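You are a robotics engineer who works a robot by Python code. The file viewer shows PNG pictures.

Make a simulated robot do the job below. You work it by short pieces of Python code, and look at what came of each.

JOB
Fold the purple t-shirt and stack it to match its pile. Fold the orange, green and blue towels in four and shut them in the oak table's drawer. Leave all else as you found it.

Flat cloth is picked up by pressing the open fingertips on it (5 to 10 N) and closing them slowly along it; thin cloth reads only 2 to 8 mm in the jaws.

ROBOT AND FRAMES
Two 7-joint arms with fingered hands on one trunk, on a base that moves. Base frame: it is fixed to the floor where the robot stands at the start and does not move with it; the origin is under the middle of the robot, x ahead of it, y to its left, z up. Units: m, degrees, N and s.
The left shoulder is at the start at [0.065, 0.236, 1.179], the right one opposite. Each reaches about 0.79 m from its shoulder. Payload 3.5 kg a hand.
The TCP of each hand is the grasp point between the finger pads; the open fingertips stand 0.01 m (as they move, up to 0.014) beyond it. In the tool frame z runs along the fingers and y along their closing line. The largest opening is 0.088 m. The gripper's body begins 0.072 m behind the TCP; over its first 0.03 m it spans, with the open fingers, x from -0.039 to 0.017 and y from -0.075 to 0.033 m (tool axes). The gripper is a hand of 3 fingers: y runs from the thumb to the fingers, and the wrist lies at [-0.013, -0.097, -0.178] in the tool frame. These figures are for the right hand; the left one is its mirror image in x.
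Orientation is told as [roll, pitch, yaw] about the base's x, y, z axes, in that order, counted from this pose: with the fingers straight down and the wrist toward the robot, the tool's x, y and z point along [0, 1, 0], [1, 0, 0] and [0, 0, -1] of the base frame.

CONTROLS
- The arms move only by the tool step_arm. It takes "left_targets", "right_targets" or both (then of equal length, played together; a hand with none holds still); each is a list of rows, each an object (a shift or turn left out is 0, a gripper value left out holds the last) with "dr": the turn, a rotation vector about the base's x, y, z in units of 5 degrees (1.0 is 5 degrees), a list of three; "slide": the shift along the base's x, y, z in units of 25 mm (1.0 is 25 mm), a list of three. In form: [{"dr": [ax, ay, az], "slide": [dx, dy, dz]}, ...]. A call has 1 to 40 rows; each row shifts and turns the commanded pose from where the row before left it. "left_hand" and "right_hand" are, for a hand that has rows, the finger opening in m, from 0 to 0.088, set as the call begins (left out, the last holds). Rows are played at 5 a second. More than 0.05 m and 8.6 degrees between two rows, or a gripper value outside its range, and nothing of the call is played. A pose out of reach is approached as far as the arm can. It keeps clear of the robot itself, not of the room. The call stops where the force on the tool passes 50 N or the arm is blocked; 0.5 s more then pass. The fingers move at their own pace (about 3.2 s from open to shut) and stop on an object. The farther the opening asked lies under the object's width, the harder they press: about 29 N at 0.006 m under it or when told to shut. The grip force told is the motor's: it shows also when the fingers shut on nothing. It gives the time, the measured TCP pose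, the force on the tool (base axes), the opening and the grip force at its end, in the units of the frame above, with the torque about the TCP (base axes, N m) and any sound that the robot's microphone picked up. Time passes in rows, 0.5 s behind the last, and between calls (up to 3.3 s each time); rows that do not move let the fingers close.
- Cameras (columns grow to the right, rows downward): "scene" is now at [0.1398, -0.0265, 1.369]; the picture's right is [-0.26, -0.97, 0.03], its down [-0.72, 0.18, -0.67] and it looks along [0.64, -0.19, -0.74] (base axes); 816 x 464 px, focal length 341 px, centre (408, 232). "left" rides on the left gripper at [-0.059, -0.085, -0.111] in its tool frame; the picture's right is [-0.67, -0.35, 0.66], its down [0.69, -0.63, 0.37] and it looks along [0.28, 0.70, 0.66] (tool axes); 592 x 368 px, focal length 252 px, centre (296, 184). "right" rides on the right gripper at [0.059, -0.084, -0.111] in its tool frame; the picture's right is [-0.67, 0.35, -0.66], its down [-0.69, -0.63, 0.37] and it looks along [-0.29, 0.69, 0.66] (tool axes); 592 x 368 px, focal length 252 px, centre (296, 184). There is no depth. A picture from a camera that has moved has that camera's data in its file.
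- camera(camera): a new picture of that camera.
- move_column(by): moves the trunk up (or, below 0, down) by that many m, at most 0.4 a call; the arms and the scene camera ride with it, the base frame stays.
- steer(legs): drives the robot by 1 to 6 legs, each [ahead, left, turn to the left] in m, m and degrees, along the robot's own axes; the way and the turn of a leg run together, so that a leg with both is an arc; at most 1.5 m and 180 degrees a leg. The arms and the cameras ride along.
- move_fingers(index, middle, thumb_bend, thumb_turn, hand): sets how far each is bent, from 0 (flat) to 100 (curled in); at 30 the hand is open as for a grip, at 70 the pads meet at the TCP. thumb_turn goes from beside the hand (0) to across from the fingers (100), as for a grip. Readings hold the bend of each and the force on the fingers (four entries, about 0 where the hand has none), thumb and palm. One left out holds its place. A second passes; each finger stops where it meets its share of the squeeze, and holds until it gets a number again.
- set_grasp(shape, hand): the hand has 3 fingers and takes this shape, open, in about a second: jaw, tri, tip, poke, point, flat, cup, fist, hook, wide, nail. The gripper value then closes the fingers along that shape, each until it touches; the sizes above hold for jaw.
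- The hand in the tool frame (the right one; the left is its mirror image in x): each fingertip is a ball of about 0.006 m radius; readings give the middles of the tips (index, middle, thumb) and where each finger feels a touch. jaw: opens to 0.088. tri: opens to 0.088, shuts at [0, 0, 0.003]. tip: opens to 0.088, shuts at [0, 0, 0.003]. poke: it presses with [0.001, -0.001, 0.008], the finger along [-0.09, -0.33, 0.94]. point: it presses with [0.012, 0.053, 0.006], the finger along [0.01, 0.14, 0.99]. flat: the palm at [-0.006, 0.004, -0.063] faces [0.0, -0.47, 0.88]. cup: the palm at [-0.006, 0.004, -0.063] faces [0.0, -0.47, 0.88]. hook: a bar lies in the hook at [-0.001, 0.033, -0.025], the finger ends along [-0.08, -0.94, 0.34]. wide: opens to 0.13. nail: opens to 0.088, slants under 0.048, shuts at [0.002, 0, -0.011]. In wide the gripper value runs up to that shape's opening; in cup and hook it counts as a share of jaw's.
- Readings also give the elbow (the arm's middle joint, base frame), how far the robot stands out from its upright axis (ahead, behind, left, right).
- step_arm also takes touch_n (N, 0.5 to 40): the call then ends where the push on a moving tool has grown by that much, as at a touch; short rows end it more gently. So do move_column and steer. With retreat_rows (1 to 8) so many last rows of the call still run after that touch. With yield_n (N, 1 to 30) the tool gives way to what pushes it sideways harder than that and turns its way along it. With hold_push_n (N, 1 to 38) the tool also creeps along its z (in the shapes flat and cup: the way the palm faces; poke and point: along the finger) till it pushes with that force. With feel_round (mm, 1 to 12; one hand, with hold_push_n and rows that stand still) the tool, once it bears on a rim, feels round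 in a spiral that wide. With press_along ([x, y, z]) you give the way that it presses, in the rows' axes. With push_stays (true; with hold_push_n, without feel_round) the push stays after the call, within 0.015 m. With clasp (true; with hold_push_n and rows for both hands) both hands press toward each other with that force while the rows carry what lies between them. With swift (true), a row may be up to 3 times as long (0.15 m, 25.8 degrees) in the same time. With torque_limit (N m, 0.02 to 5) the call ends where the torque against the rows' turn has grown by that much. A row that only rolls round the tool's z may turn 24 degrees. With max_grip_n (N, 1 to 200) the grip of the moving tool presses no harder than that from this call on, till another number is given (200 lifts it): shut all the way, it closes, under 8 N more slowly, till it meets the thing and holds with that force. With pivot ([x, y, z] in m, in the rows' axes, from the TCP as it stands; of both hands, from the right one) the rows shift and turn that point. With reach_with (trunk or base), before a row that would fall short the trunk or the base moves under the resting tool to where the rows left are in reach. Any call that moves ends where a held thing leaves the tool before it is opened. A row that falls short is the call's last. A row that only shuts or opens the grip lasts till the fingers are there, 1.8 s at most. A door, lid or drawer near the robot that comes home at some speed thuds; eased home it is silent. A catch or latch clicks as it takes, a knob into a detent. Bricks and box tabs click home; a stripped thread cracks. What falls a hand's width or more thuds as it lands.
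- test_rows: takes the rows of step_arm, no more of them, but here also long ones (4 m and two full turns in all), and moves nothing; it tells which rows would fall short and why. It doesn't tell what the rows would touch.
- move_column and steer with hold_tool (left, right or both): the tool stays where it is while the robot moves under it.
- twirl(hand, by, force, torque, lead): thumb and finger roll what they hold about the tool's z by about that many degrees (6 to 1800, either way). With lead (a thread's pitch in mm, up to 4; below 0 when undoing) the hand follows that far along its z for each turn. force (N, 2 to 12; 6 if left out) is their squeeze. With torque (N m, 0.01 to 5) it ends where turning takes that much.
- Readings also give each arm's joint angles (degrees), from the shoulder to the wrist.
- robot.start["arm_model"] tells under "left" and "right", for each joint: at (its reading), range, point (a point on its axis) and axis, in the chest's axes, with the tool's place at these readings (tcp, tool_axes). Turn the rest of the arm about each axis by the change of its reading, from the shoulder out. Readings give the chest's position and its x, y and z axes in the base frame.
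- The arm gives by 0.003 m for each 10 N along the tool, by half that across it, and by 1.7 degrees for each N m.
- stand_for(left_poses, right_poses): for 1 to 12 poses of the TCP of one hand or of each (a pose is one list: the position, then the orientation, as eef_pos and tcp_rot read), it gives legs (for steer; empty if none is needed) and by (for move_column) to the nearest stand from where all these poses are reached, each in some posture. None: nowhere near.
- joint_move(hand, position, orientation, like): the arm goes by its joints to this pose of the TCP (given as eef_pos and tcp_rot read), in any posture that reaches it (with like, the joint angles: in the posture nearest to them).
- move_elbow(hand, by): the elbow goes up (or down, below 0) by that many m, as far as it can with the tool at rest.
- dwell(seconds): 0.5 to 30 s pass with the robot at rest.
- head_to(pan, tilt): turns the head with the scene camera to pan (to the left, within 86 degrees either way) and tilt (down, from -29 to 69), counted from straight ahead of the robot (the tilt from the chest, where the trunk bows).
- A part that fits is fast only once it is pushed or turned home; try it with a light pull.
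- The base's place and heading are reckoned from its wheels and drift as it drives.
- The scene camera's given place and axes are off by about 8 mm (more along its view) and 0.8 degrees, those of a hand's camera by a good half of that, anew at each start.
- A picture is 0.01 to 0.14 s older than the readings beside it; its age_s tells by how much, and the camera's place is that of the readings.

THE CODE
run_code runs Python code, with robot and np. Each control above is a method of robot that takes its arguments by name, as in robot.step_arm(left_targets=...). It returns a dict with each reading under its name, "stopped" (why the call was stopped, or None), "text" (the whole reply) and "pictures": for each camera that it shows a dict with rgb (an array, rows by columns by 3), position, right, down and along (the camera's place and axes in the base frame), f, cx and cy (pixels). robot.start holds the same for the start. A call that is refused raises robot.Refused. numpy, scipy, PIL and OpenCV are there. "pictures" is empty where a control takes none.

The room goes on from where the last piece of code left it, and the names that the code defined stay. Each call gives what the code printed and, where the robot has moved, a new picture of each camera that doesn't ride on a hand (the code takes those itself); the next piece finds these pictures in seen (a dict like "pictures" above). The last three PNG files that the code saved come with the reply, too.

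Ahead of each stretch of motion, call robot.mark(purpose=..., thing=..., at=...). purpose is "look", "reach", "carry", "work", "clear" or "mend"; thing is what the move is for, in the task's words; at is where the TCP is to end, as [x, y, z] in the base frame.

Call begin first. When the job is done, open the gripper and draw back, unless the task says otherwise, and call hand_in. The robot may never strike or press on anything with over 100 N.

Request:
begin()

```text
The code runs in /workdir/runs/start0.
time_s: 0.0
left_eef_pos: [0.5578, 0.0559, 1.1322]
left_tcp_rot: [0.1, 0.1, 0.0]
left_ft_force: [0.0, 0.0, 0.0]
left_wrist_torque: [0.0, 0.0, 0.0]
left_grip_width: 0.0877
left_finger_force: 0.1
left_shape: jaw
left_bend: [30.0, 30.0, 30.0, 97.0]
left_finger forces: [0.0, 0.0, 0.2, 0.1, 0.0, 0.1]
left_fingertips: [[-0.0058, 0.0485, 0.0014], [0.0092, 0.0493, 0.0031], [0.0, -0.0496, 0.0004]]
left_joint angles: [75.0, -14.5, 12.9, 92.8, 47.2, -160.9, 75.6]
left_elbow: [0.312, 0.102, 1.067]
right_eef_pos: [0.3279, -0.3736, 0.8312]
right_tcp_rot: [0.0, 0.1, 0.1]
right_ft_force: [0.0, 0.0, 0.0]
right_wrist_torque: [0.0, 0.0, 0.0]
right_grip_width: 0.0877
right_finger_force: 0.0
right_shape: jaw
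right_bend: [30.0, 30.0, 30.0, 97.0]
right_finger forces: [0.0, 0.1, 0.0, 0.1, 0.0, 0.1]
right_fingertips: [[0.0051, 0.0497, 0.0016], [-0.0089, 0.0501, 0.003], [0.0001, -0.0494, 0.001]]
right_joint angles: [-15.9, 89.8, -16.8, 133.3, 34.9, -48.8, 83.6]
right_elbow: [0.037, -0.542, 1.156]
trunk travel left (down, up): [-0.247, 0.207]
robot x, y, heading: [-0.0024, -0.0022, 0.1]
stands out: [0.62, 0.23, 0.32, 0.61]
chest position: [0.0073, -0.0021, 1.1711]
chest axes: [[0.9932, 0.0002, -0.1168], [0.0, 1.0, 0.0018], [0.1168, -0.0018, 0.9932]]
head pan, tilt: [-15.2, 41.7]
at 0 s; pictures: scene
```

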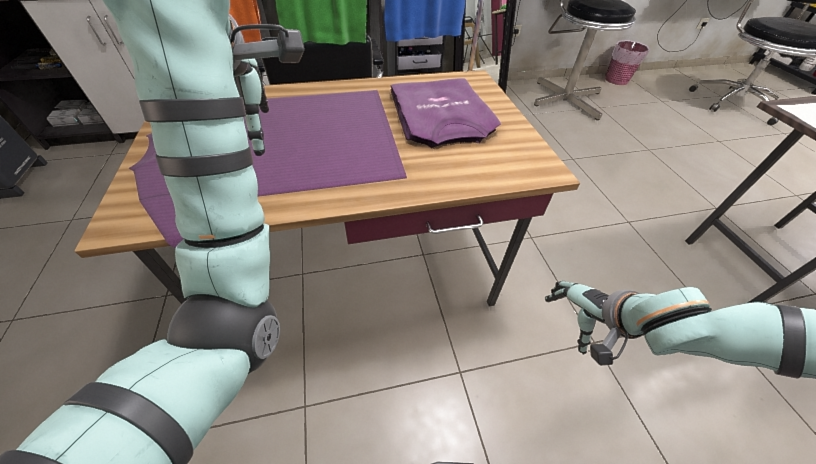

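```python
import numpy as np, json
from PIL import Image
print(robot.start.keys())
print(robot.start['arm_model'])
print([m for m in dir(robot) if not m.startswith('_')])
def save(p,name,scale=1):
    im=Image.fromarray(np.asarray(p['rgb']).astype(np.uint8))
    if scale!=1: im=im.resize((int(im.width*scale),int(im.height*scale)),Image.LANCZOS)
    im.save(name)
for c in ['scene','left','right']:
    r=robot.camera(camera=c)
    p=r['pictures'][c]
    print(c,{k:v for k,v in p.items() if k!='rgb'})
    save(p,c+'.png',2)
```

```text
dict_keys(['stopped', 'text', 'time_s', 'left_eef_pos', 'left_tcp_rot', 'left_ft_force', 'left_wrist_torque', 'left_grip_width', 'left_finger_force', 'left_shape', 'left_bend', 'left_finger forces', 'left_fingertips', 'left_joint angles', 'left_elbow', 'right_eef_pos', 'right_tcp_rot', 'right_ft_force', 'right_wrist_torque', 'right_grip_width', 'right_finger_force', 'right_shape', 'right_bend', 'right_finger forces', 'right_fingertips', 'right_joint angles', 'right_elbow', 'trunk travel left (down, up)', 'robot x, y, heading', 'stands out', 'chest position', 'chest axes', 'head pan, tilt', 'pictures', 'arm_model'])
{'left': {'at': [74.95, -14.48, 12.91, 92.84, 47.19, -160.89, 75.6], 'range': [[-66.0, 170.0], [-23.0, 147.0], [-147.0, 147.0], [2.0, 144.0], [-164.0, 164.0], [-164.0, 164.0], [-172.0, 172.0]], 'point': [[0.0372, 0.1751, 0.0006], [0.0564, 0.2382, 0.0147], [0.1308, 0.1987, -0.0182], [0.3147, 0.1041, -0.068], [0.3685, 0.0855, 0.0092], [0.4313, 0.0731, 0.1927], [0.4693, 0.073, 0.153]], 'axis': [[0.0005, -0.9559, -0.2938], [0.2574, -0.2838, 0.9237], [-0.8227, 0.437, 0.3636], [-0.4365, -0.8953, 0.0885], [-0.3229, 0.0641, -0.9443], [-0.9518, -0.2149, -0.2188], [-0.6918, 0.0016, 0.7221]], 'slides': [False, False, False, False, False, False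, False], 'tcp': [0.5484, 0.0601, 0.0276], 'tool_axes': [[0.0009, 1.0, -0.0014], [0.993, -0.0007, 0.1179], [0.1179, -0.0015, -0.993]]}, 'right': {'at': [-15.85, 89.79, -16.76, 133.33, 34.9, -48.78, 83.62], 'range': [[-66.0, 170.0], [-23.0, 147.0], [-147.0, 147.0], [2.0, 144.0], [-164.0, 164.0], [-164.0, 164.0], [-172.0, 172.0]], 'point': [[0.0372, -0.1709, 0.0013], [0.0317, -0.238, 0.0021], [0.0243, -0.3281, 0.0029], [0.0315, -0.5403, -0.0104], [0.1081, -0.5051, -0.0562], [0.2388, -0.3827, -0.1318], [0.2768, -0.3828, -0.1715]], 'axis': [[-0.0009, -0.9548, 0.2972], [-0.9626, 0.0814, 0.2586], [-0.0819, -0.9966, 0.0089], [0.525, -0.0356, 0.8504], [0.6724, 0.6298, -0.3888], [0.9677, -0.0947, 0.2337], [0.6912, -0.0023, -0.7227]], 'slides': [False, False, False, False, False, False, False], 'tcp': [0.3558, -0.3705, -0.2971], 'tool_axes': [[-0.0006, 1.0, -0.0039], [0.9931, 0.0011, 0.1171], [0.1171, -0.0038, -0.9931]]}}
['Refused', 'start']
scene {'position': array([ 0.1398, -0.0265,  1.369 ]), 'right': array([-0.2598, -0.9652,  0.0288]), 'down': array([-0.7246,  0.1751, -0.6665]), 'along': array([ 0.6383, -0.194 , -0.7449]), 'f': 341.2, 'cx': 408.0, 'cy': 232.0, 'age_s': 0.038}
left {'position': array([ 0.4736, -0.0024,  1.2428]), 'right': array([-0.3501, -0.6672, -0.6574]), 'down': array([-0.6285,  0.6878, -0.3633]), 'along': array([ 0.6945,  0.2861, -0.6602]), 'f': 252.0, 'cx': 296.0, 'cy': 184.0, 'age_s': 0.037}
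right {'position': array([ 0.2427, -0.3146,  0.9414]), 'right': array([ 0.3496, -0.6703,  0.6546]), 'down': array([-0.6299, -0.6854, -0.3655]), 'along': array([ 0.6936, -0.2845, -0.6619]), 'f': 252.0, 'cx': 296.0, 'cy': 184.0, 'age_s': 0.054}
at 0 s; pictures: scene.png, left.png, right.png
```

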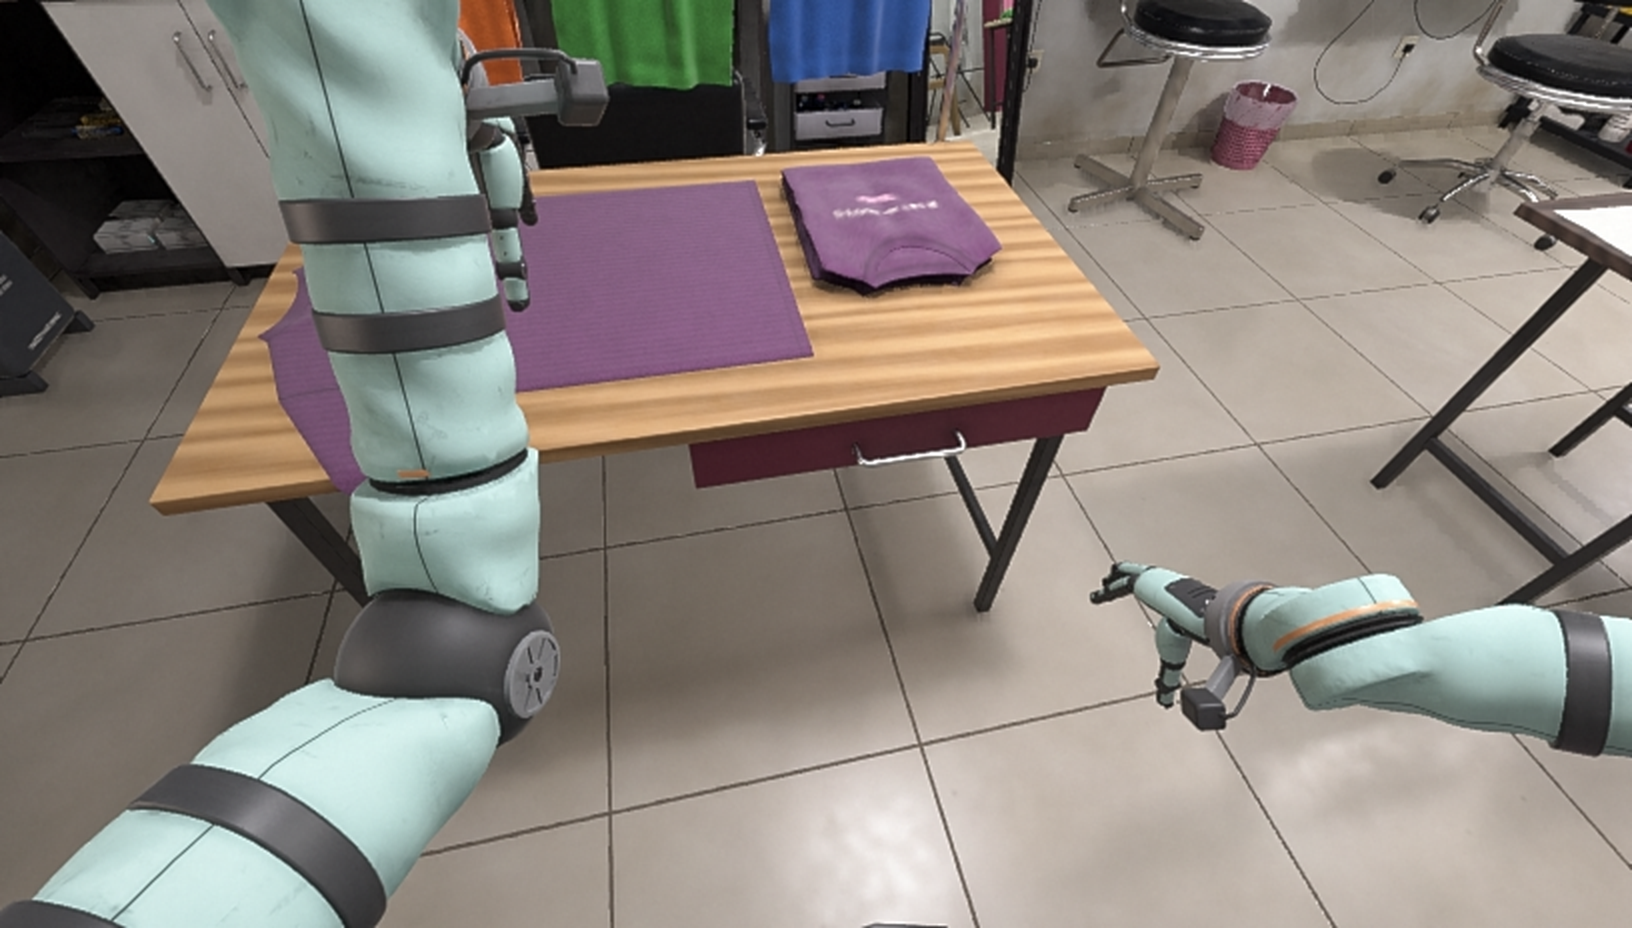

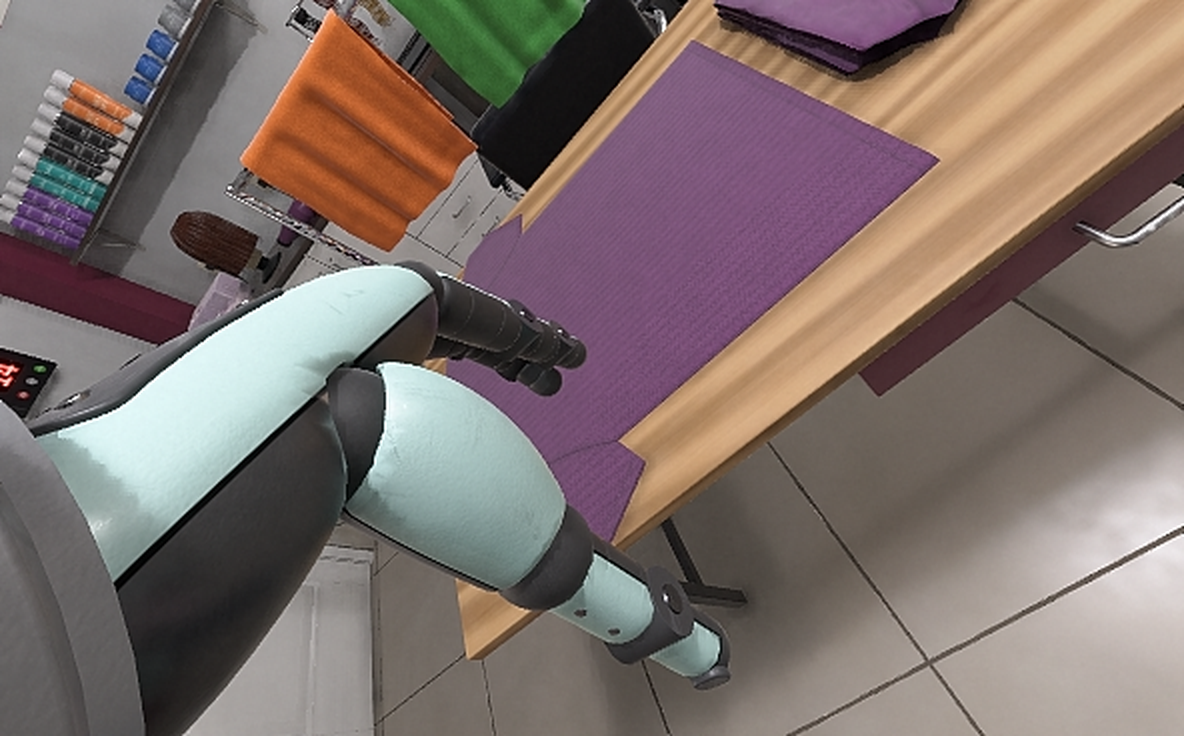

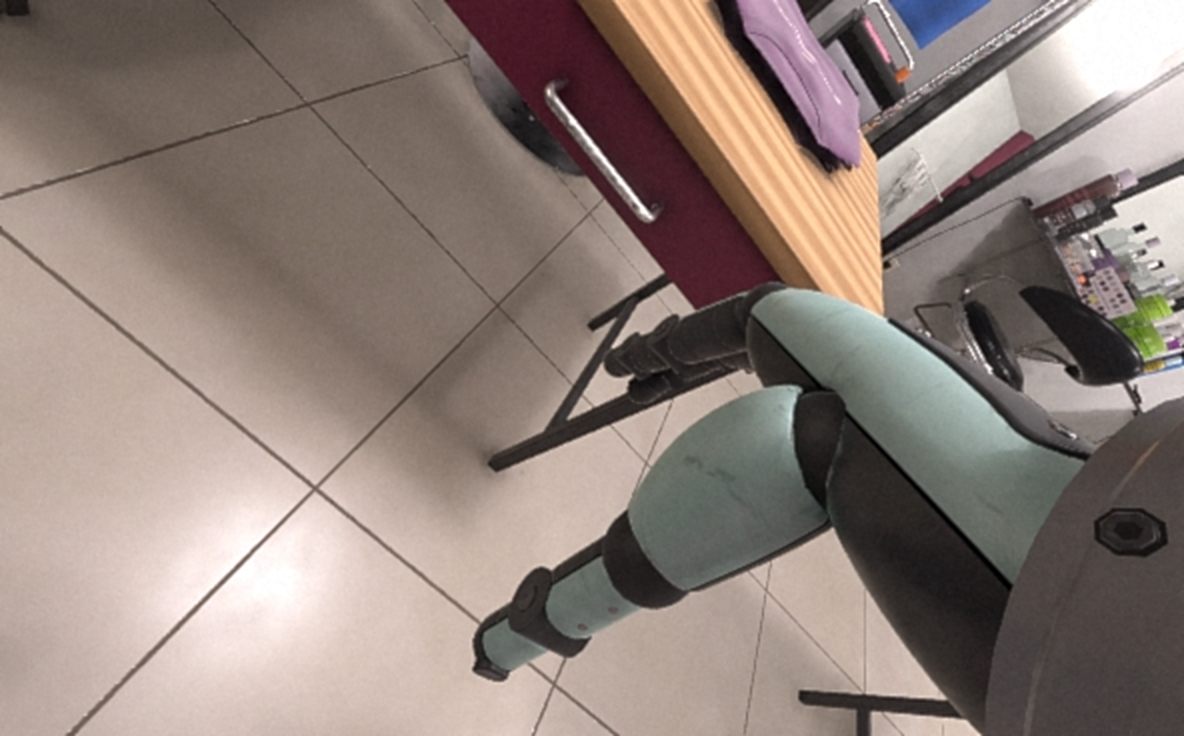

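```python
P0={c:robot.camera(camera=c)['pictures'][c] for c in ['scene','left','right']}
def ray(p,u,v):
    d=np.array(p['along'])+(u-p['cx'])/p['f']*np.array(p['right'])+(v-p['cy'])/p['f']*np.array(p['down'])
    return np.array(p['position']),d/np.linalg.norm(d)
def onz(p,u,v,z):
    o,d=ray(p,u,v); return o+d*(z-o[2])/d[2]
def tri(*obs):
    A=np.zeros((3,3));b=np.zeros(3);rs=[]
    for p,u,v in obs:
        o,d=ray(p,u,v);M=np.eye(3)-np.outer(d,d);A+=M;b+=M@o;rs.append((o,d))
    x=np.linalg.solve(A,b)
    return x.round(4),[round(float(np.linalg.norm(np.cross(x-o,d))),4) for o,d in rs]
def proj(p,x):
    d=np.array(x)-p['position'];z=d@p['along']
    return np.array([p['cx']+p['f']*(d@p['right'])/z,p['cy']+p['f']*(d@p['down'])/z])
S,L,R=P0['scene'],P0['left'],P0['right']
print('hem near',tri((S,406,178),(L,469.5,79.5)))
print('hem far',tri((S,378,90.5),(L,347,20)))
print('table near-left',tri((S,75,250),(L,233,328)))
print('drawer lower left',tri((S,348,244),(L,439.5,198)))
print('handle left',tri((S,429,230),(R,274,46)))
print('handle right',tri((S,482,224),(R,325,109)))
print('table near right',onz(S,579,184,0.75))
def crop(p,box,name,scale=4):
    im=Image.fromarray(np.asarray(p['rgb']).astype(np.uint8)).crop(box)
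    im=im.resize((im.width*scale,im.height*scale),Image.BICUBIC);im.save(name)
crop(S,(360,60,520,200),'c1.png',7)
crop(L,(320,0,500,100),'c2.png',7)
crop(R,(330,0,460,110),'c3.png',7)
```

```text
hem near (array([ 0.798 , -0.2127,  0.8086]), [0.0032, 0.0032])
hem far (array([ 1.3424, -0.2528,  0.7772]), [0.0028, 0.0028])
table near-left (array([0.7188, 0.4886, 0.8273]), [0.0059, 0.0059])
drawer lower left (array([ 0.7135, -0.0368,  0.6942]), [0.0055, 0.0055])
handle left (array([ 0.6944, -0.25  ,  0.7113]), [0.0031, 0.0031])
handle right (array([ 0.6781, -0.391 ,  0.7173]), [0.0025, 0.0025])
table near right [ 0.73287064 -0.70933588  0.75      ]
at 0 s; pictures: c1.png, c2.png, c3.png
```

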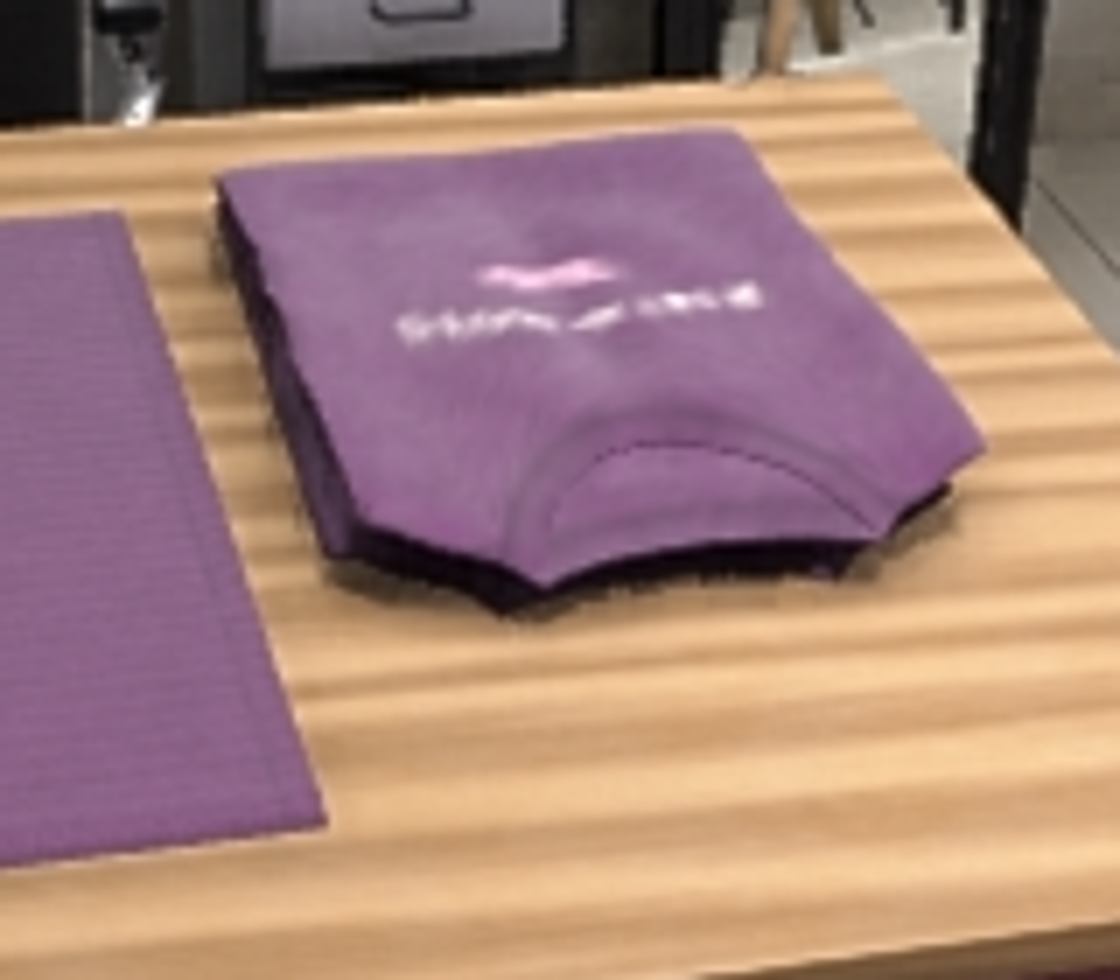

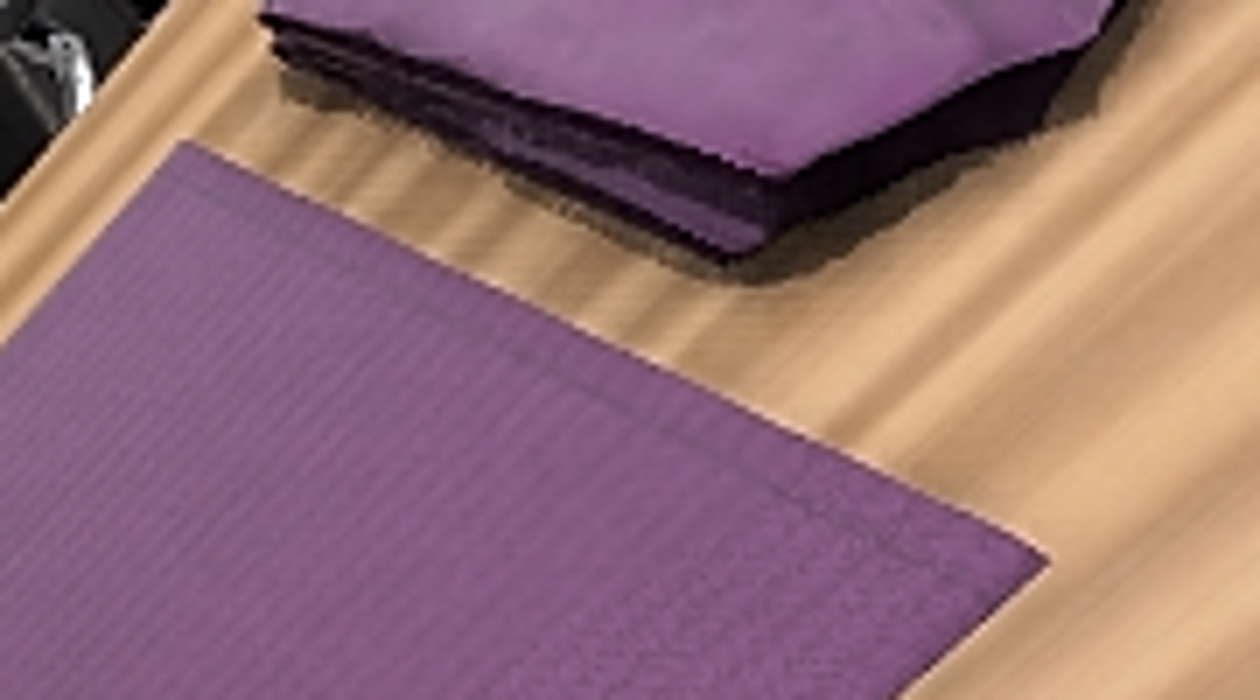

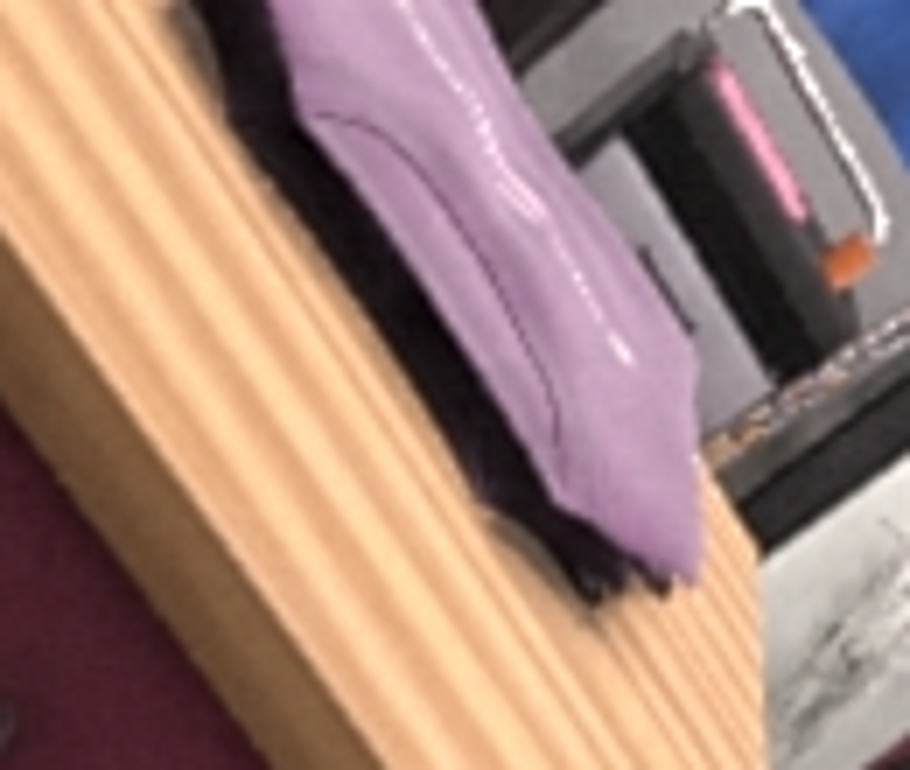

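```python
from scipy.spatial.transform import Rotation as Rot
R0=np.array([[0,1,0],[1,0,0],[0,0,-1]],float).T
last=dict(robot.start)
def upd(r):
    global last
    for k,v in r.items():
        if k not in('pictures',): last[k]=v
    return r
def pos(h): return np.array(last[h+'_eef_pos'],float)
def rot(h): return Rot.from_euler('xyz',last[h+'_tcp_rot'],degrees=True)
def E(r,p,y): return Rot.from_euler('xyz',[r,p,y],degrees=True)
def brief(r,hands=('left','right')):
    s='t=%.1f stopped=%s base=%s chest=%s'%(r.get('time_s',0),r.get('stopped'),r.get('robot x, y, heading'),r.get('chest position'))
    for h in hands:
        if h+'_eef_pos' in r:
            s+='\n  %s p=%s r=%s F=%s w=%s gf=%s q=%s elb=%s'%(h,r[h+'_eef_pos'],r[h+'_tcp_rot'],r[h+'_ft_force'],r[h+'_grip_width'],r[h+'_finger_force'],r.get(h+'_joint angles'),r.get(h+'_elbow'))
    print(s)
def rows_from(poses,p0,r0):
    rows=[]
    for p,r in poses:
        rows.append({'slide':((np.array(p)-p0)/0.025).tolist(),'dr':((r*r0.inv()).as_rotvec(degrees=True)/5).tolist()})
        p0=np.array(p);r0=r
    return rows
def line(p0,r0,p1,r1,n):
    rv=(r1*r0.inv()).as_rotvec()
    return [(np.array(p0)+(np.array(p1)-np.array(p0))*(i+1)/n,Rot.from_rotvec(rv*(i+1)/n)*r0) for i in range(n)]
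rows=rows_from(line(pos('left'),rot('left'),[0.40,0.42,1.0],E(0,0,0),12),pos('left'),rot('left'))
print(robot.test_rows(left_targets=rows)['text'])
robot.mark(purpose='look',thing='purple t-shirt and towels',at=[0.40,0.42,1.0])
r=upd(robot.step_arm(left_targets=rows));brief(r)
r=upd(robot.head_to(pan=0,tilt=24));print(r['text'])
S1=robot.camera(camera='scene')['pictures']['scene'];save(S1,'s.png',2)
```

```text
left hand would fall short: row 1, 2, 3, 4, 5, 6, 7, 8, 9, 10, 11, 12 (row 1: the arm would meet the robot's body; short by 0.01 m and 0.0 degrees; another posture of the arm reaches the last pose; with reach_with the robot looks for a place from which the rows are in reach)
left fingertips at the last pose, as now bent (base frame): [[0.448, 0.416, 1.0], [0.449, 0.43, 0.999], [0.349, 0.421, 1.001]]
t=1.3 stopped=None base=[-0.0024, -0.0022, 0.1] chest=[0.0071, -0.002, 1.1711]
  left p=[0.5475, 0.079, 1.1262] r=[0.1, 0.1, 0.0] F=[-0.1, -0.4, -1.8] w=0.0877 gf=0.0 q=[72.9, -16.2, 16.1, 98.1, 47.1, -164.7, 73.1] elb=[0.305, 0.099, 1.057]
  right p=[0.3281, -0.3731, 0.8315] r=[0.0, 0.2, 0.1] F=[-0.5, -0.2, 0.2] w=0.0877 gf=0.0 q=[-15.6, 89.8, -16.9, 133.3, 35.1, -48.8, 83.5] elb=[0.0379, -0.542, 1.156]
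time_s: 2.5
left_eef_pos: [0.547, 0.0788, 1.1256]
left_tcp_rot: [0.2, 0.1, 0.0]
left_ft_force: [0.2, -1.1, -1.1]
left_wrist_torque: [0.25, -0.03, -0.04]
left_grip_width: 0.0877
left_finger_force: 0.2
left_shape: jaw
left_bend: [30.0, 30.0, 30.0, 97.0]
left_finger forces: [0.1, 0.0, 0.0, 0.1, 0.1, 0.1]
left_fingertips: [[-0.0058, 0.0485, 0.0014], [0.0092, 0.0493, 0.0031], [0.0, -0.0496, 0.0004]]
left_joint angles: [72.8, -16.3, 16.1, 98.3, 47.1, -164.8, 73.1]
left_elbow: [0.305, 0.098, 1.056]
right_eef_pos: [0.3282, -0.3732, 0.8313]
right_tcp_rot: [0.1, 0.2, 0.1]
right_ft_force: [-0.5, -0.2, 0.3]
right_wrist_torque: [0.14, 0.01, -0.04]
right_grip_width: 0.0877
right_finger_force: 0.1
right_shape: jaw
right_bend: [30.0, 30.0, 30.0, 97.0]
right_finger forces: [0.0, 0.1, 0.0, 0.0, 0.0, 0.0]
right_fingertips: [[0.0051, 0.0497, 0.0016], [-0.0089, 0.0501, 0.003], [0.0001, -0.0494, 0.001]]
right_joint angles: [-15.6, 89.8, -16.9, 133.3, 35.2, -48.8, 83.5]
right_elbow: [0.0379, -0.542, 1.156]
trunk travel left (down, up): [-0.247, 0.207]
robot x, y, heading: [-0.0024, -0.0022, 0.1]
stands out: [0.61, 0.23, 0.32, 0.61]
chest position: [0.0072, -0.0021, 1.1711]
chest axes: [[0.9932, 0.0002, -0.1167], [0.0, 1.0, 0.0018], [0.1167, -0.0018, 0.9932]]
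head pan, tilt: [-0.1, 24.1]
at 2 s; pictures: scene, s.png
```

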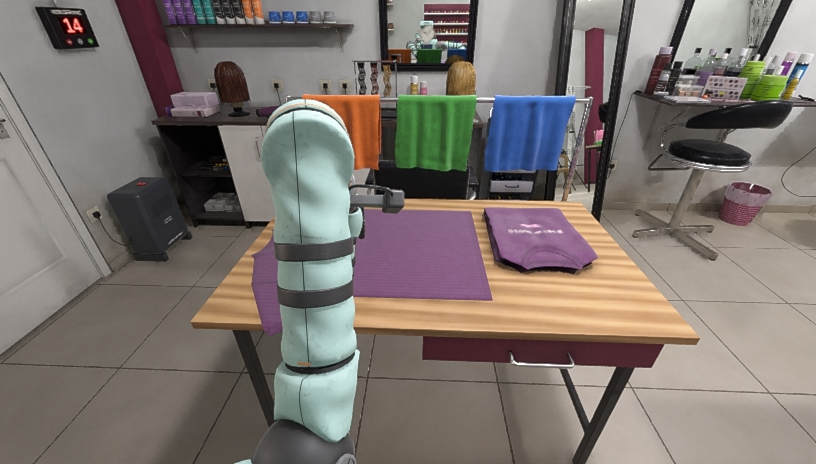

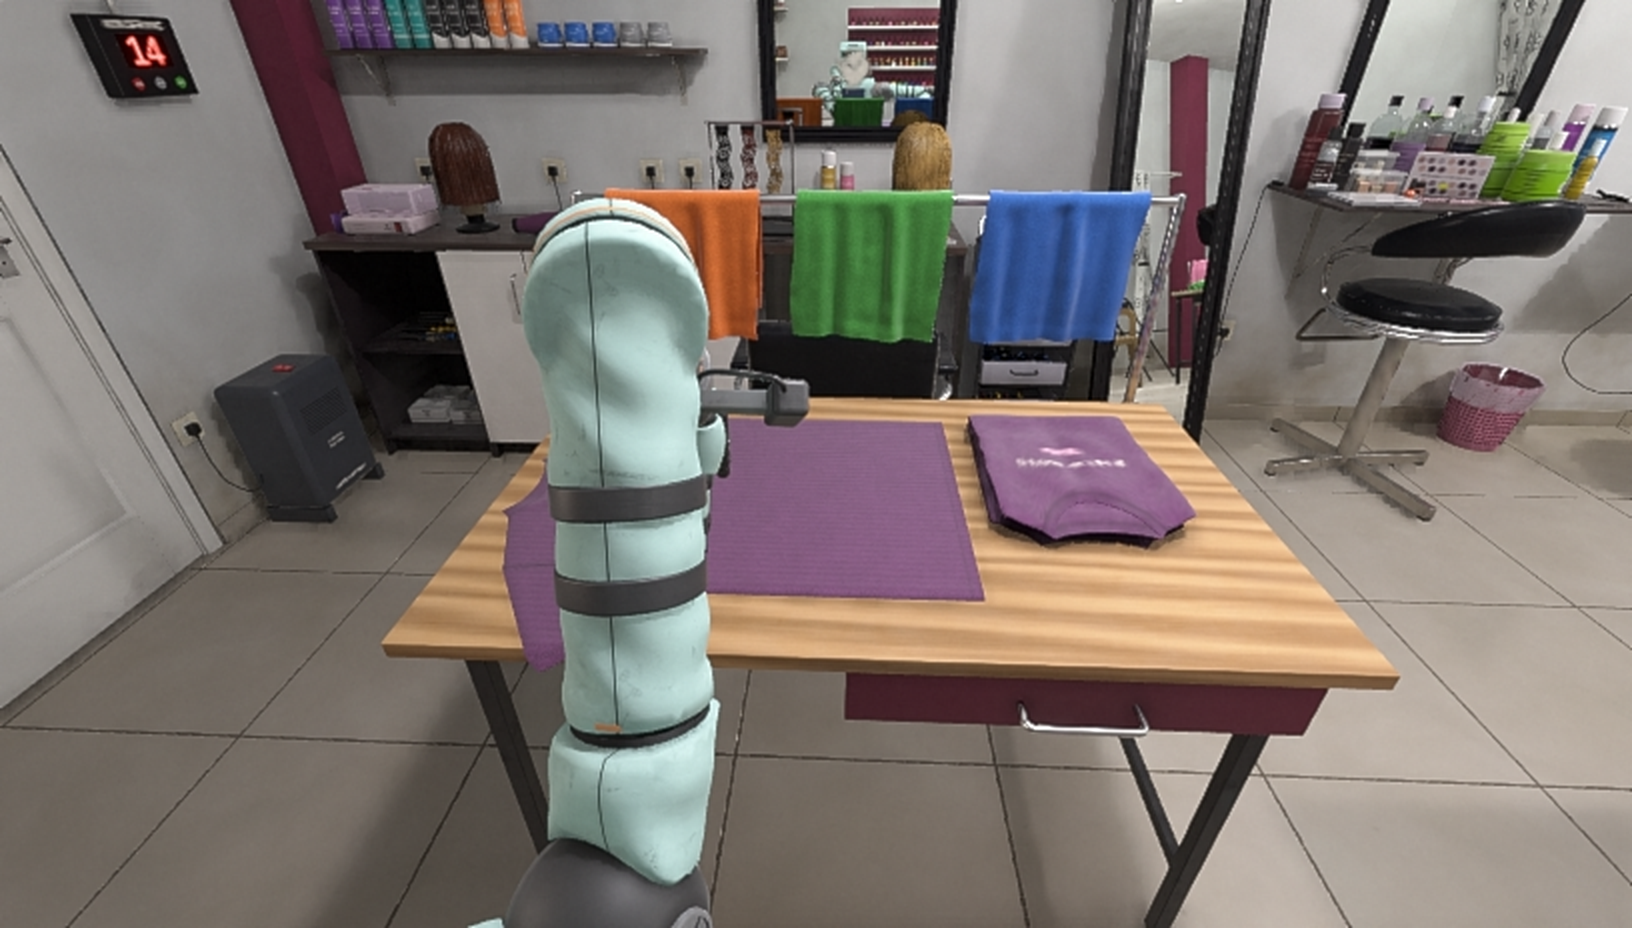

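```python
AM=robot.start['arm_model']
def fk_chest(h,q):
    m=AM[h];Rr=np.eye(3);t=np.zeros(3);pts=[];axs=[]
    for i in range(7):
        a=np.array(m['axis'][i]);a=a/np.linalg.norm(a);p=np.array(m['point'][i])
        pts.append(Rr@p+t);axs.append(Rr@a)
        Ri=Rot.from_rotvec(a*np.radians(q[i]-m['at'][i])).as_matrix()
        t=Rr@(p-Ri@p)+t;Rr=Rr@Ri
    return Rr@np.array(m['tcp'])+t,Rr@np.array(m['tool_axes']).T,np.array(pts),np.array(axs)
def chest(r=None):
    r=r or last
    return np.array(r['chest position'],float),np.array(r['chest axes'],float).T
def fk(h,q,ch=None):
    c,C=ch or chest()
    p,Rm,pts,axs=fk_chest(h,q)
    return C@p+c,C@Rm,pts@C.T+c,axs@C.T
for h in ['left','right']:
    p,Rm,pts,axs=fk(h,last[h+'_joint angles'])
    print(h,p.round(4),last[h+'_eef_pos'],Rot.from_matrix(Rm@R0.T).as_euler('xyz',degrees=True).round(1));print(pts.round(3))
p,Rm,pts,axs=fk_chest('left',[0]*7);print(p,Rm,pts.round(3),axs.round(2),sep='\n')
print(robot.stand_for(left_poses=[[0.4,0.42,1.0,0,0,0]]))
# towel geometry
S1=seen['scene'];print({k:v for k,v in S1.items() if k!='rgb'})
print('orange bottom-right',tri((S1,379,168),(L,238,73)))
print('orange top-right',tri((S1,380,96),(L,166,6)))
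print('orange top-left',tri((S1,303,95),(L,120,79)))
print('green bottom-left',tri((S1,396,166),(L,248,53)))
for z in (0.78,0.80,0.82):
    print(z,[onz(S1,u,v,z).round(3)[:2].tolist() for u,v in [(192,322),(699,339),(582,203),(492,300),(471,211)]])
```

```text
left [0.5445 0.081  1.1281] [0.547, 0.0788, 1.1256] [ 0.  -0.1 -0.1]
[[0.044 0.173 1.168]
 [0.065 0.236 1.179]
 [0.132 0.195 1.135]
 [0.305 0.098 1.057]
 [0.366 0.088 1.129]
 [0.447 0.094 1.306]
 [0.481 0.094 1.262]]
right [ 0.3262 -0.3716  0.8339] [0.3282, -0.3732, 0.8313] [-0.   0.1  0.1]
[[ 0.044 -0.173  1.168]
 [ 0.039 -0.24   1.169]
 [ 0.032 -0.33   1.17 ]
 [ 0.038 -0.542  1.156]
 [ 0.109 -0.507  1.102]
 [ 0.23  -0.384  1.012]
 [ 0.263 -0.384  0.968]]
[ 0.00958167  0.22852122 -0.78675317]
[[ 3.29923564e-04  8.00125529e-01 -5.99790439e-01]
 [ 9.99999572e-01 -1.36022072e-03 -1.30640834e-03]
 [-1.87545843e-03 -5.99789286e-01 -8.00125854e-01]]
[[ 0.037  0.175  0.001]
 [ 0.037  0.243  0.001]
 [ 0.037  0.242 -0.09 ]
 [ 0.067  0.242 -0.301]
 [ 0.038  0.242 -0.392]
 [ 0.039  0.242 -0.586]
 [ 0.039  0.241 -0.641]]
[[ 0.   -0.96 -0.29]
 [ 1.   -0.    0.  ]
 [-0.    0.    1.  ]
 [-0.   -1.    0.  ]
 [-0.    0.    1.  ]
 [-0.   -0.87  0.5 ]
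 [-0.    0.    1.  ]]
{'stopped': None, 'text': 'legs: []\nby: 0.0', 'legs': [], 'by': 0.0, 'pictures': {}}
{'position': array([ 0.1565, -0.0027,  1.3972]), 'right': array([-0.0018, -1.    , -0.0016]), 'down': array([-0.5118,  0.0023, -0.8591]), 'along': array([ 8.591e-01, -7.000e-04, -5.118e-01]), 'f': 341.2, 'cx': 408.0, 'cy': 232.0, 'age_s': 0.025}
orange bottom-right (array([1.2928, 0.1005, 0.9756]), [0.0054, 0.0054])
orange top-right (array([1.3943, 0.0947, 1.199 ]), [0.0039, 0.0039])
orange top-left (array([1.3841, 0.3503, 1.2053]), [0.0003, 0.0003])
green bottom-left (array([1.3833, 0.0425, 0.954 ]), [0.0017, 0.0017])
0.78 [[0.764, 0.527], [0.706, -0.675], [1.422, -0.72], [0.84, -0.225], [1.353, -0.252]]
0.8 [[0.744, 0.51], [0.688, -0.654], [1.381, -0.697], [0.818, -0.218], [1.314, -0.244]]
0.82 [[0.724, 0.493], [0.671, -0.632], [1.34, -0.673], [0.796, -0.211], [1.275, -0.236]]
at 2 s; pictures: scene
```

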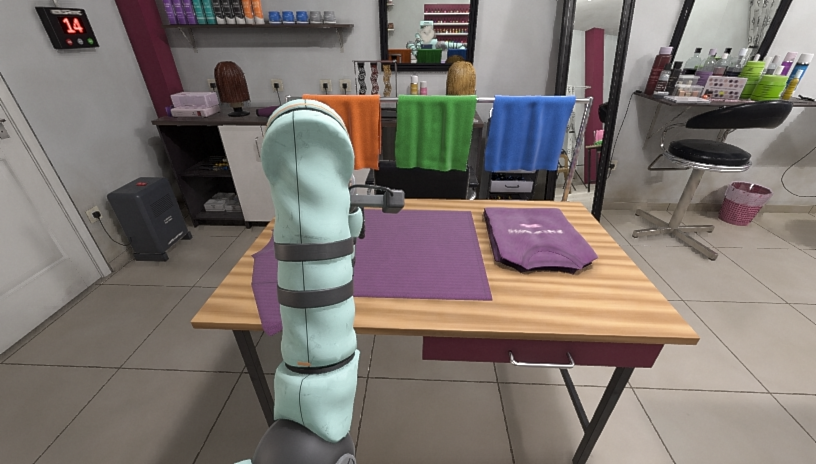

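```python
from scipy.optimize import least_squares
def ik(h,p,r,q0,ch=None,w=0.0003,margin=4):
    lo=np.array(AM[h]['range'])[:,0]+margin;hi=np.array(AM[h]['range'])[:,1]-margin
    Rt=r.as_matrix()@R0;q0=np.clip(np.array(q0,float),lo+1e-3,hi-1e-3)
    def f(q):
        pp,Rm,_,_=fk(h,q,ch)
        return np.r_[(pp-p)*10,Rot.from_matrix(Rm@Rt.T).as_rotvec()*2,(q-q0)*w]
    s=least_squares(f,q0,bounds=(lo,hi),x_scale=50)
    e=f(s.x)
    return s.x,np.linalg.norm(e[:3])/10,np.degrees(np.linalg.norm(e[3:6])/2)
print(fk_chest('right',[0]*7)[3].round(2))
for p in ([0.40,0.40,0.98],[0.45,0.35,0.95]):
    q,e,a=ik('left',np.array(p),E(0,0,0),[0,70,-10,115,35,-60,80]);print(q.round(0),e,a,fk('left',q)[2][3].round(3))
for x,z in [(0.6,0.81),(0.7,0.81),(0.75,0.81),(0.8,0.81),(0.9,0.81),(1.0,0.81),(1.3,0.81),(1.39,1.2),(0.6,0.5)]:
    r=robot.stand_for(right_poses=[[x,-0.236,z,0,0,0]]);print(x,z,r['legs'],r['by'])
crop(S1,(385,0,475,70),'c1.png',10)
crop(S1,(470,80,620,230),'c2.png',7)
```

```text
[[-0.   -0.95  0.3 ]
 [-1.    0.   -0.  ]
 [ 0.   -0.   -1.  ]
 [-0.   -1.    0.  ]
 [ 0.   -0.   -1.  ]
 [ 0.   -0.87 -0.5 ]
 [ 0.   -0.   -1.  ]]
[-11.  86.  16. 127.  85. -71.  58.] 2.5785592974089493e-05 0.007272735191456783 [0.047 0.542 1.153]
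[ 20.  81. -16. 124.  77. -77.  69.] 1.2249181710922709e-05 0.007543000192429646 [0.12  0.531 1.121]
0.6 0.81 [] -0.1
0.7 0.81 [[0.075, 0.0, 0.0]] -0.1
0.75 0.81 [[0.075, 0.0, 0.0]] -0.2
0.8 0.81 [[0.15, 0.0, 0.0]] -0.2
0.9 0.81 [[0.225, 0.0, 0.0]] -0.2
1.0 0.81 [[0.375, 0.0, 0.0]] -0.1
1.3 0.81 [[0.6, 0.15, 0.0], [0.0, 0.0, 30.0]] -0.1
1.39 1.2 None None
0.6 0.5 [] -0.2
at 2 s; pictures: scene, c1.png, c2.png
```

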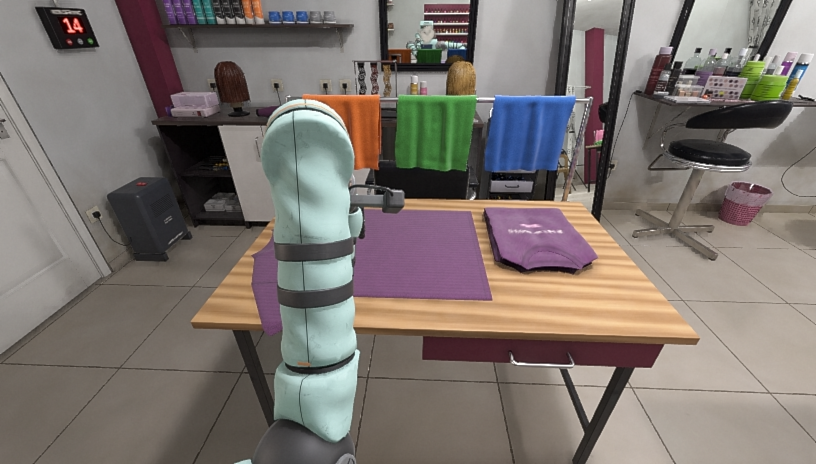

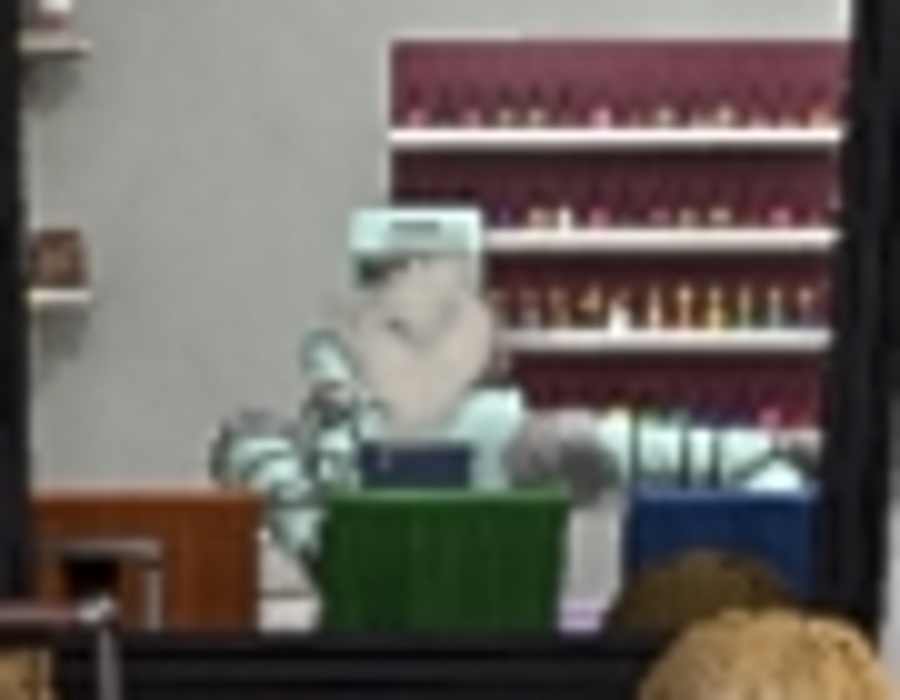

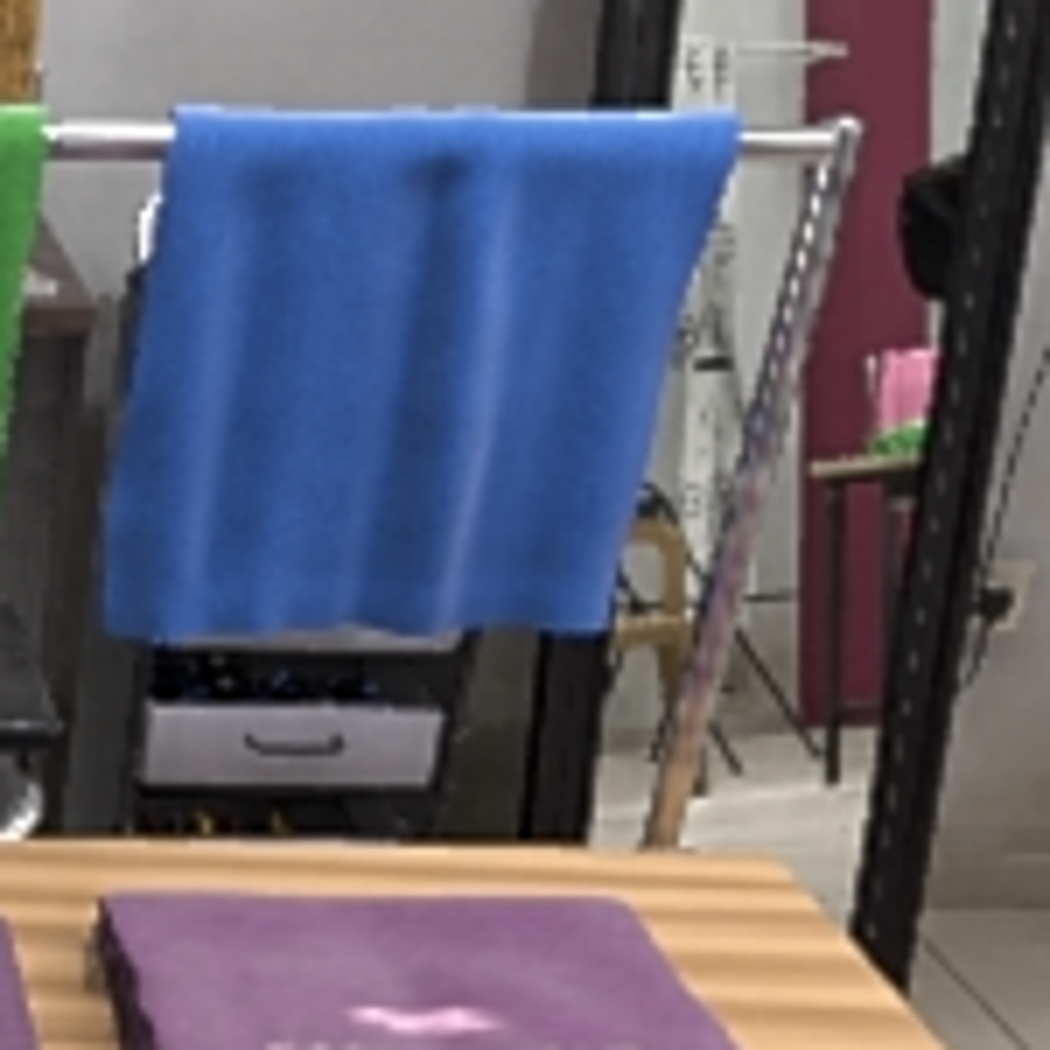

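```python
robot.mark(purpose='reach',thing='purple t-shirt',at=[0.42,0.40,0.98])
r=upd(robot.joint_move(hand='left',position=[0.42,0.40,0.98],orientation=[0,0,0],like=[0,84,0,126,80,-73,63]));brief(r);print(r['stands out'])
S2=robot.camera(camera='scene')['pictures']['scene'];crop(S2,(170,70,720,400),'s.png',3)
L2=robot.camera(camera='left')['pictures']['left'];save(L2,'l.png',2)
```

```text
t=5.9 stopped=None base=[-0.0024, -0.0022, 0.1] chest=[0.0061, 0.0001, 1.1711]
  left p=[0.4197, 0.4003, 0.9805] r=[-0.2, 0.1, 0.0] F=[1.8, 0.1, 0.6] w=0.0877 gf=0.1 q=[-4.3, 89.9, 9.1, 123.7, 85.8, -68.2, 57.7] elb=[0.065, 0.542, 1.167]
  right p=[0.3279, -0.3726, 0.8318] r=[0.0, 0.2, 0.1] F=[0.1, -0.6, 0.7] w=0.0877 gf=0.1 q=[-15.5, 89.9, -17.0, 133.0, 35.2, -48.5, 83.4] elb=[0.0379, -0.542, 1.156]
[0.48, 0.23, 0.61, 0.61]
at 6 s; pictures: scene, s.png, l.png
```

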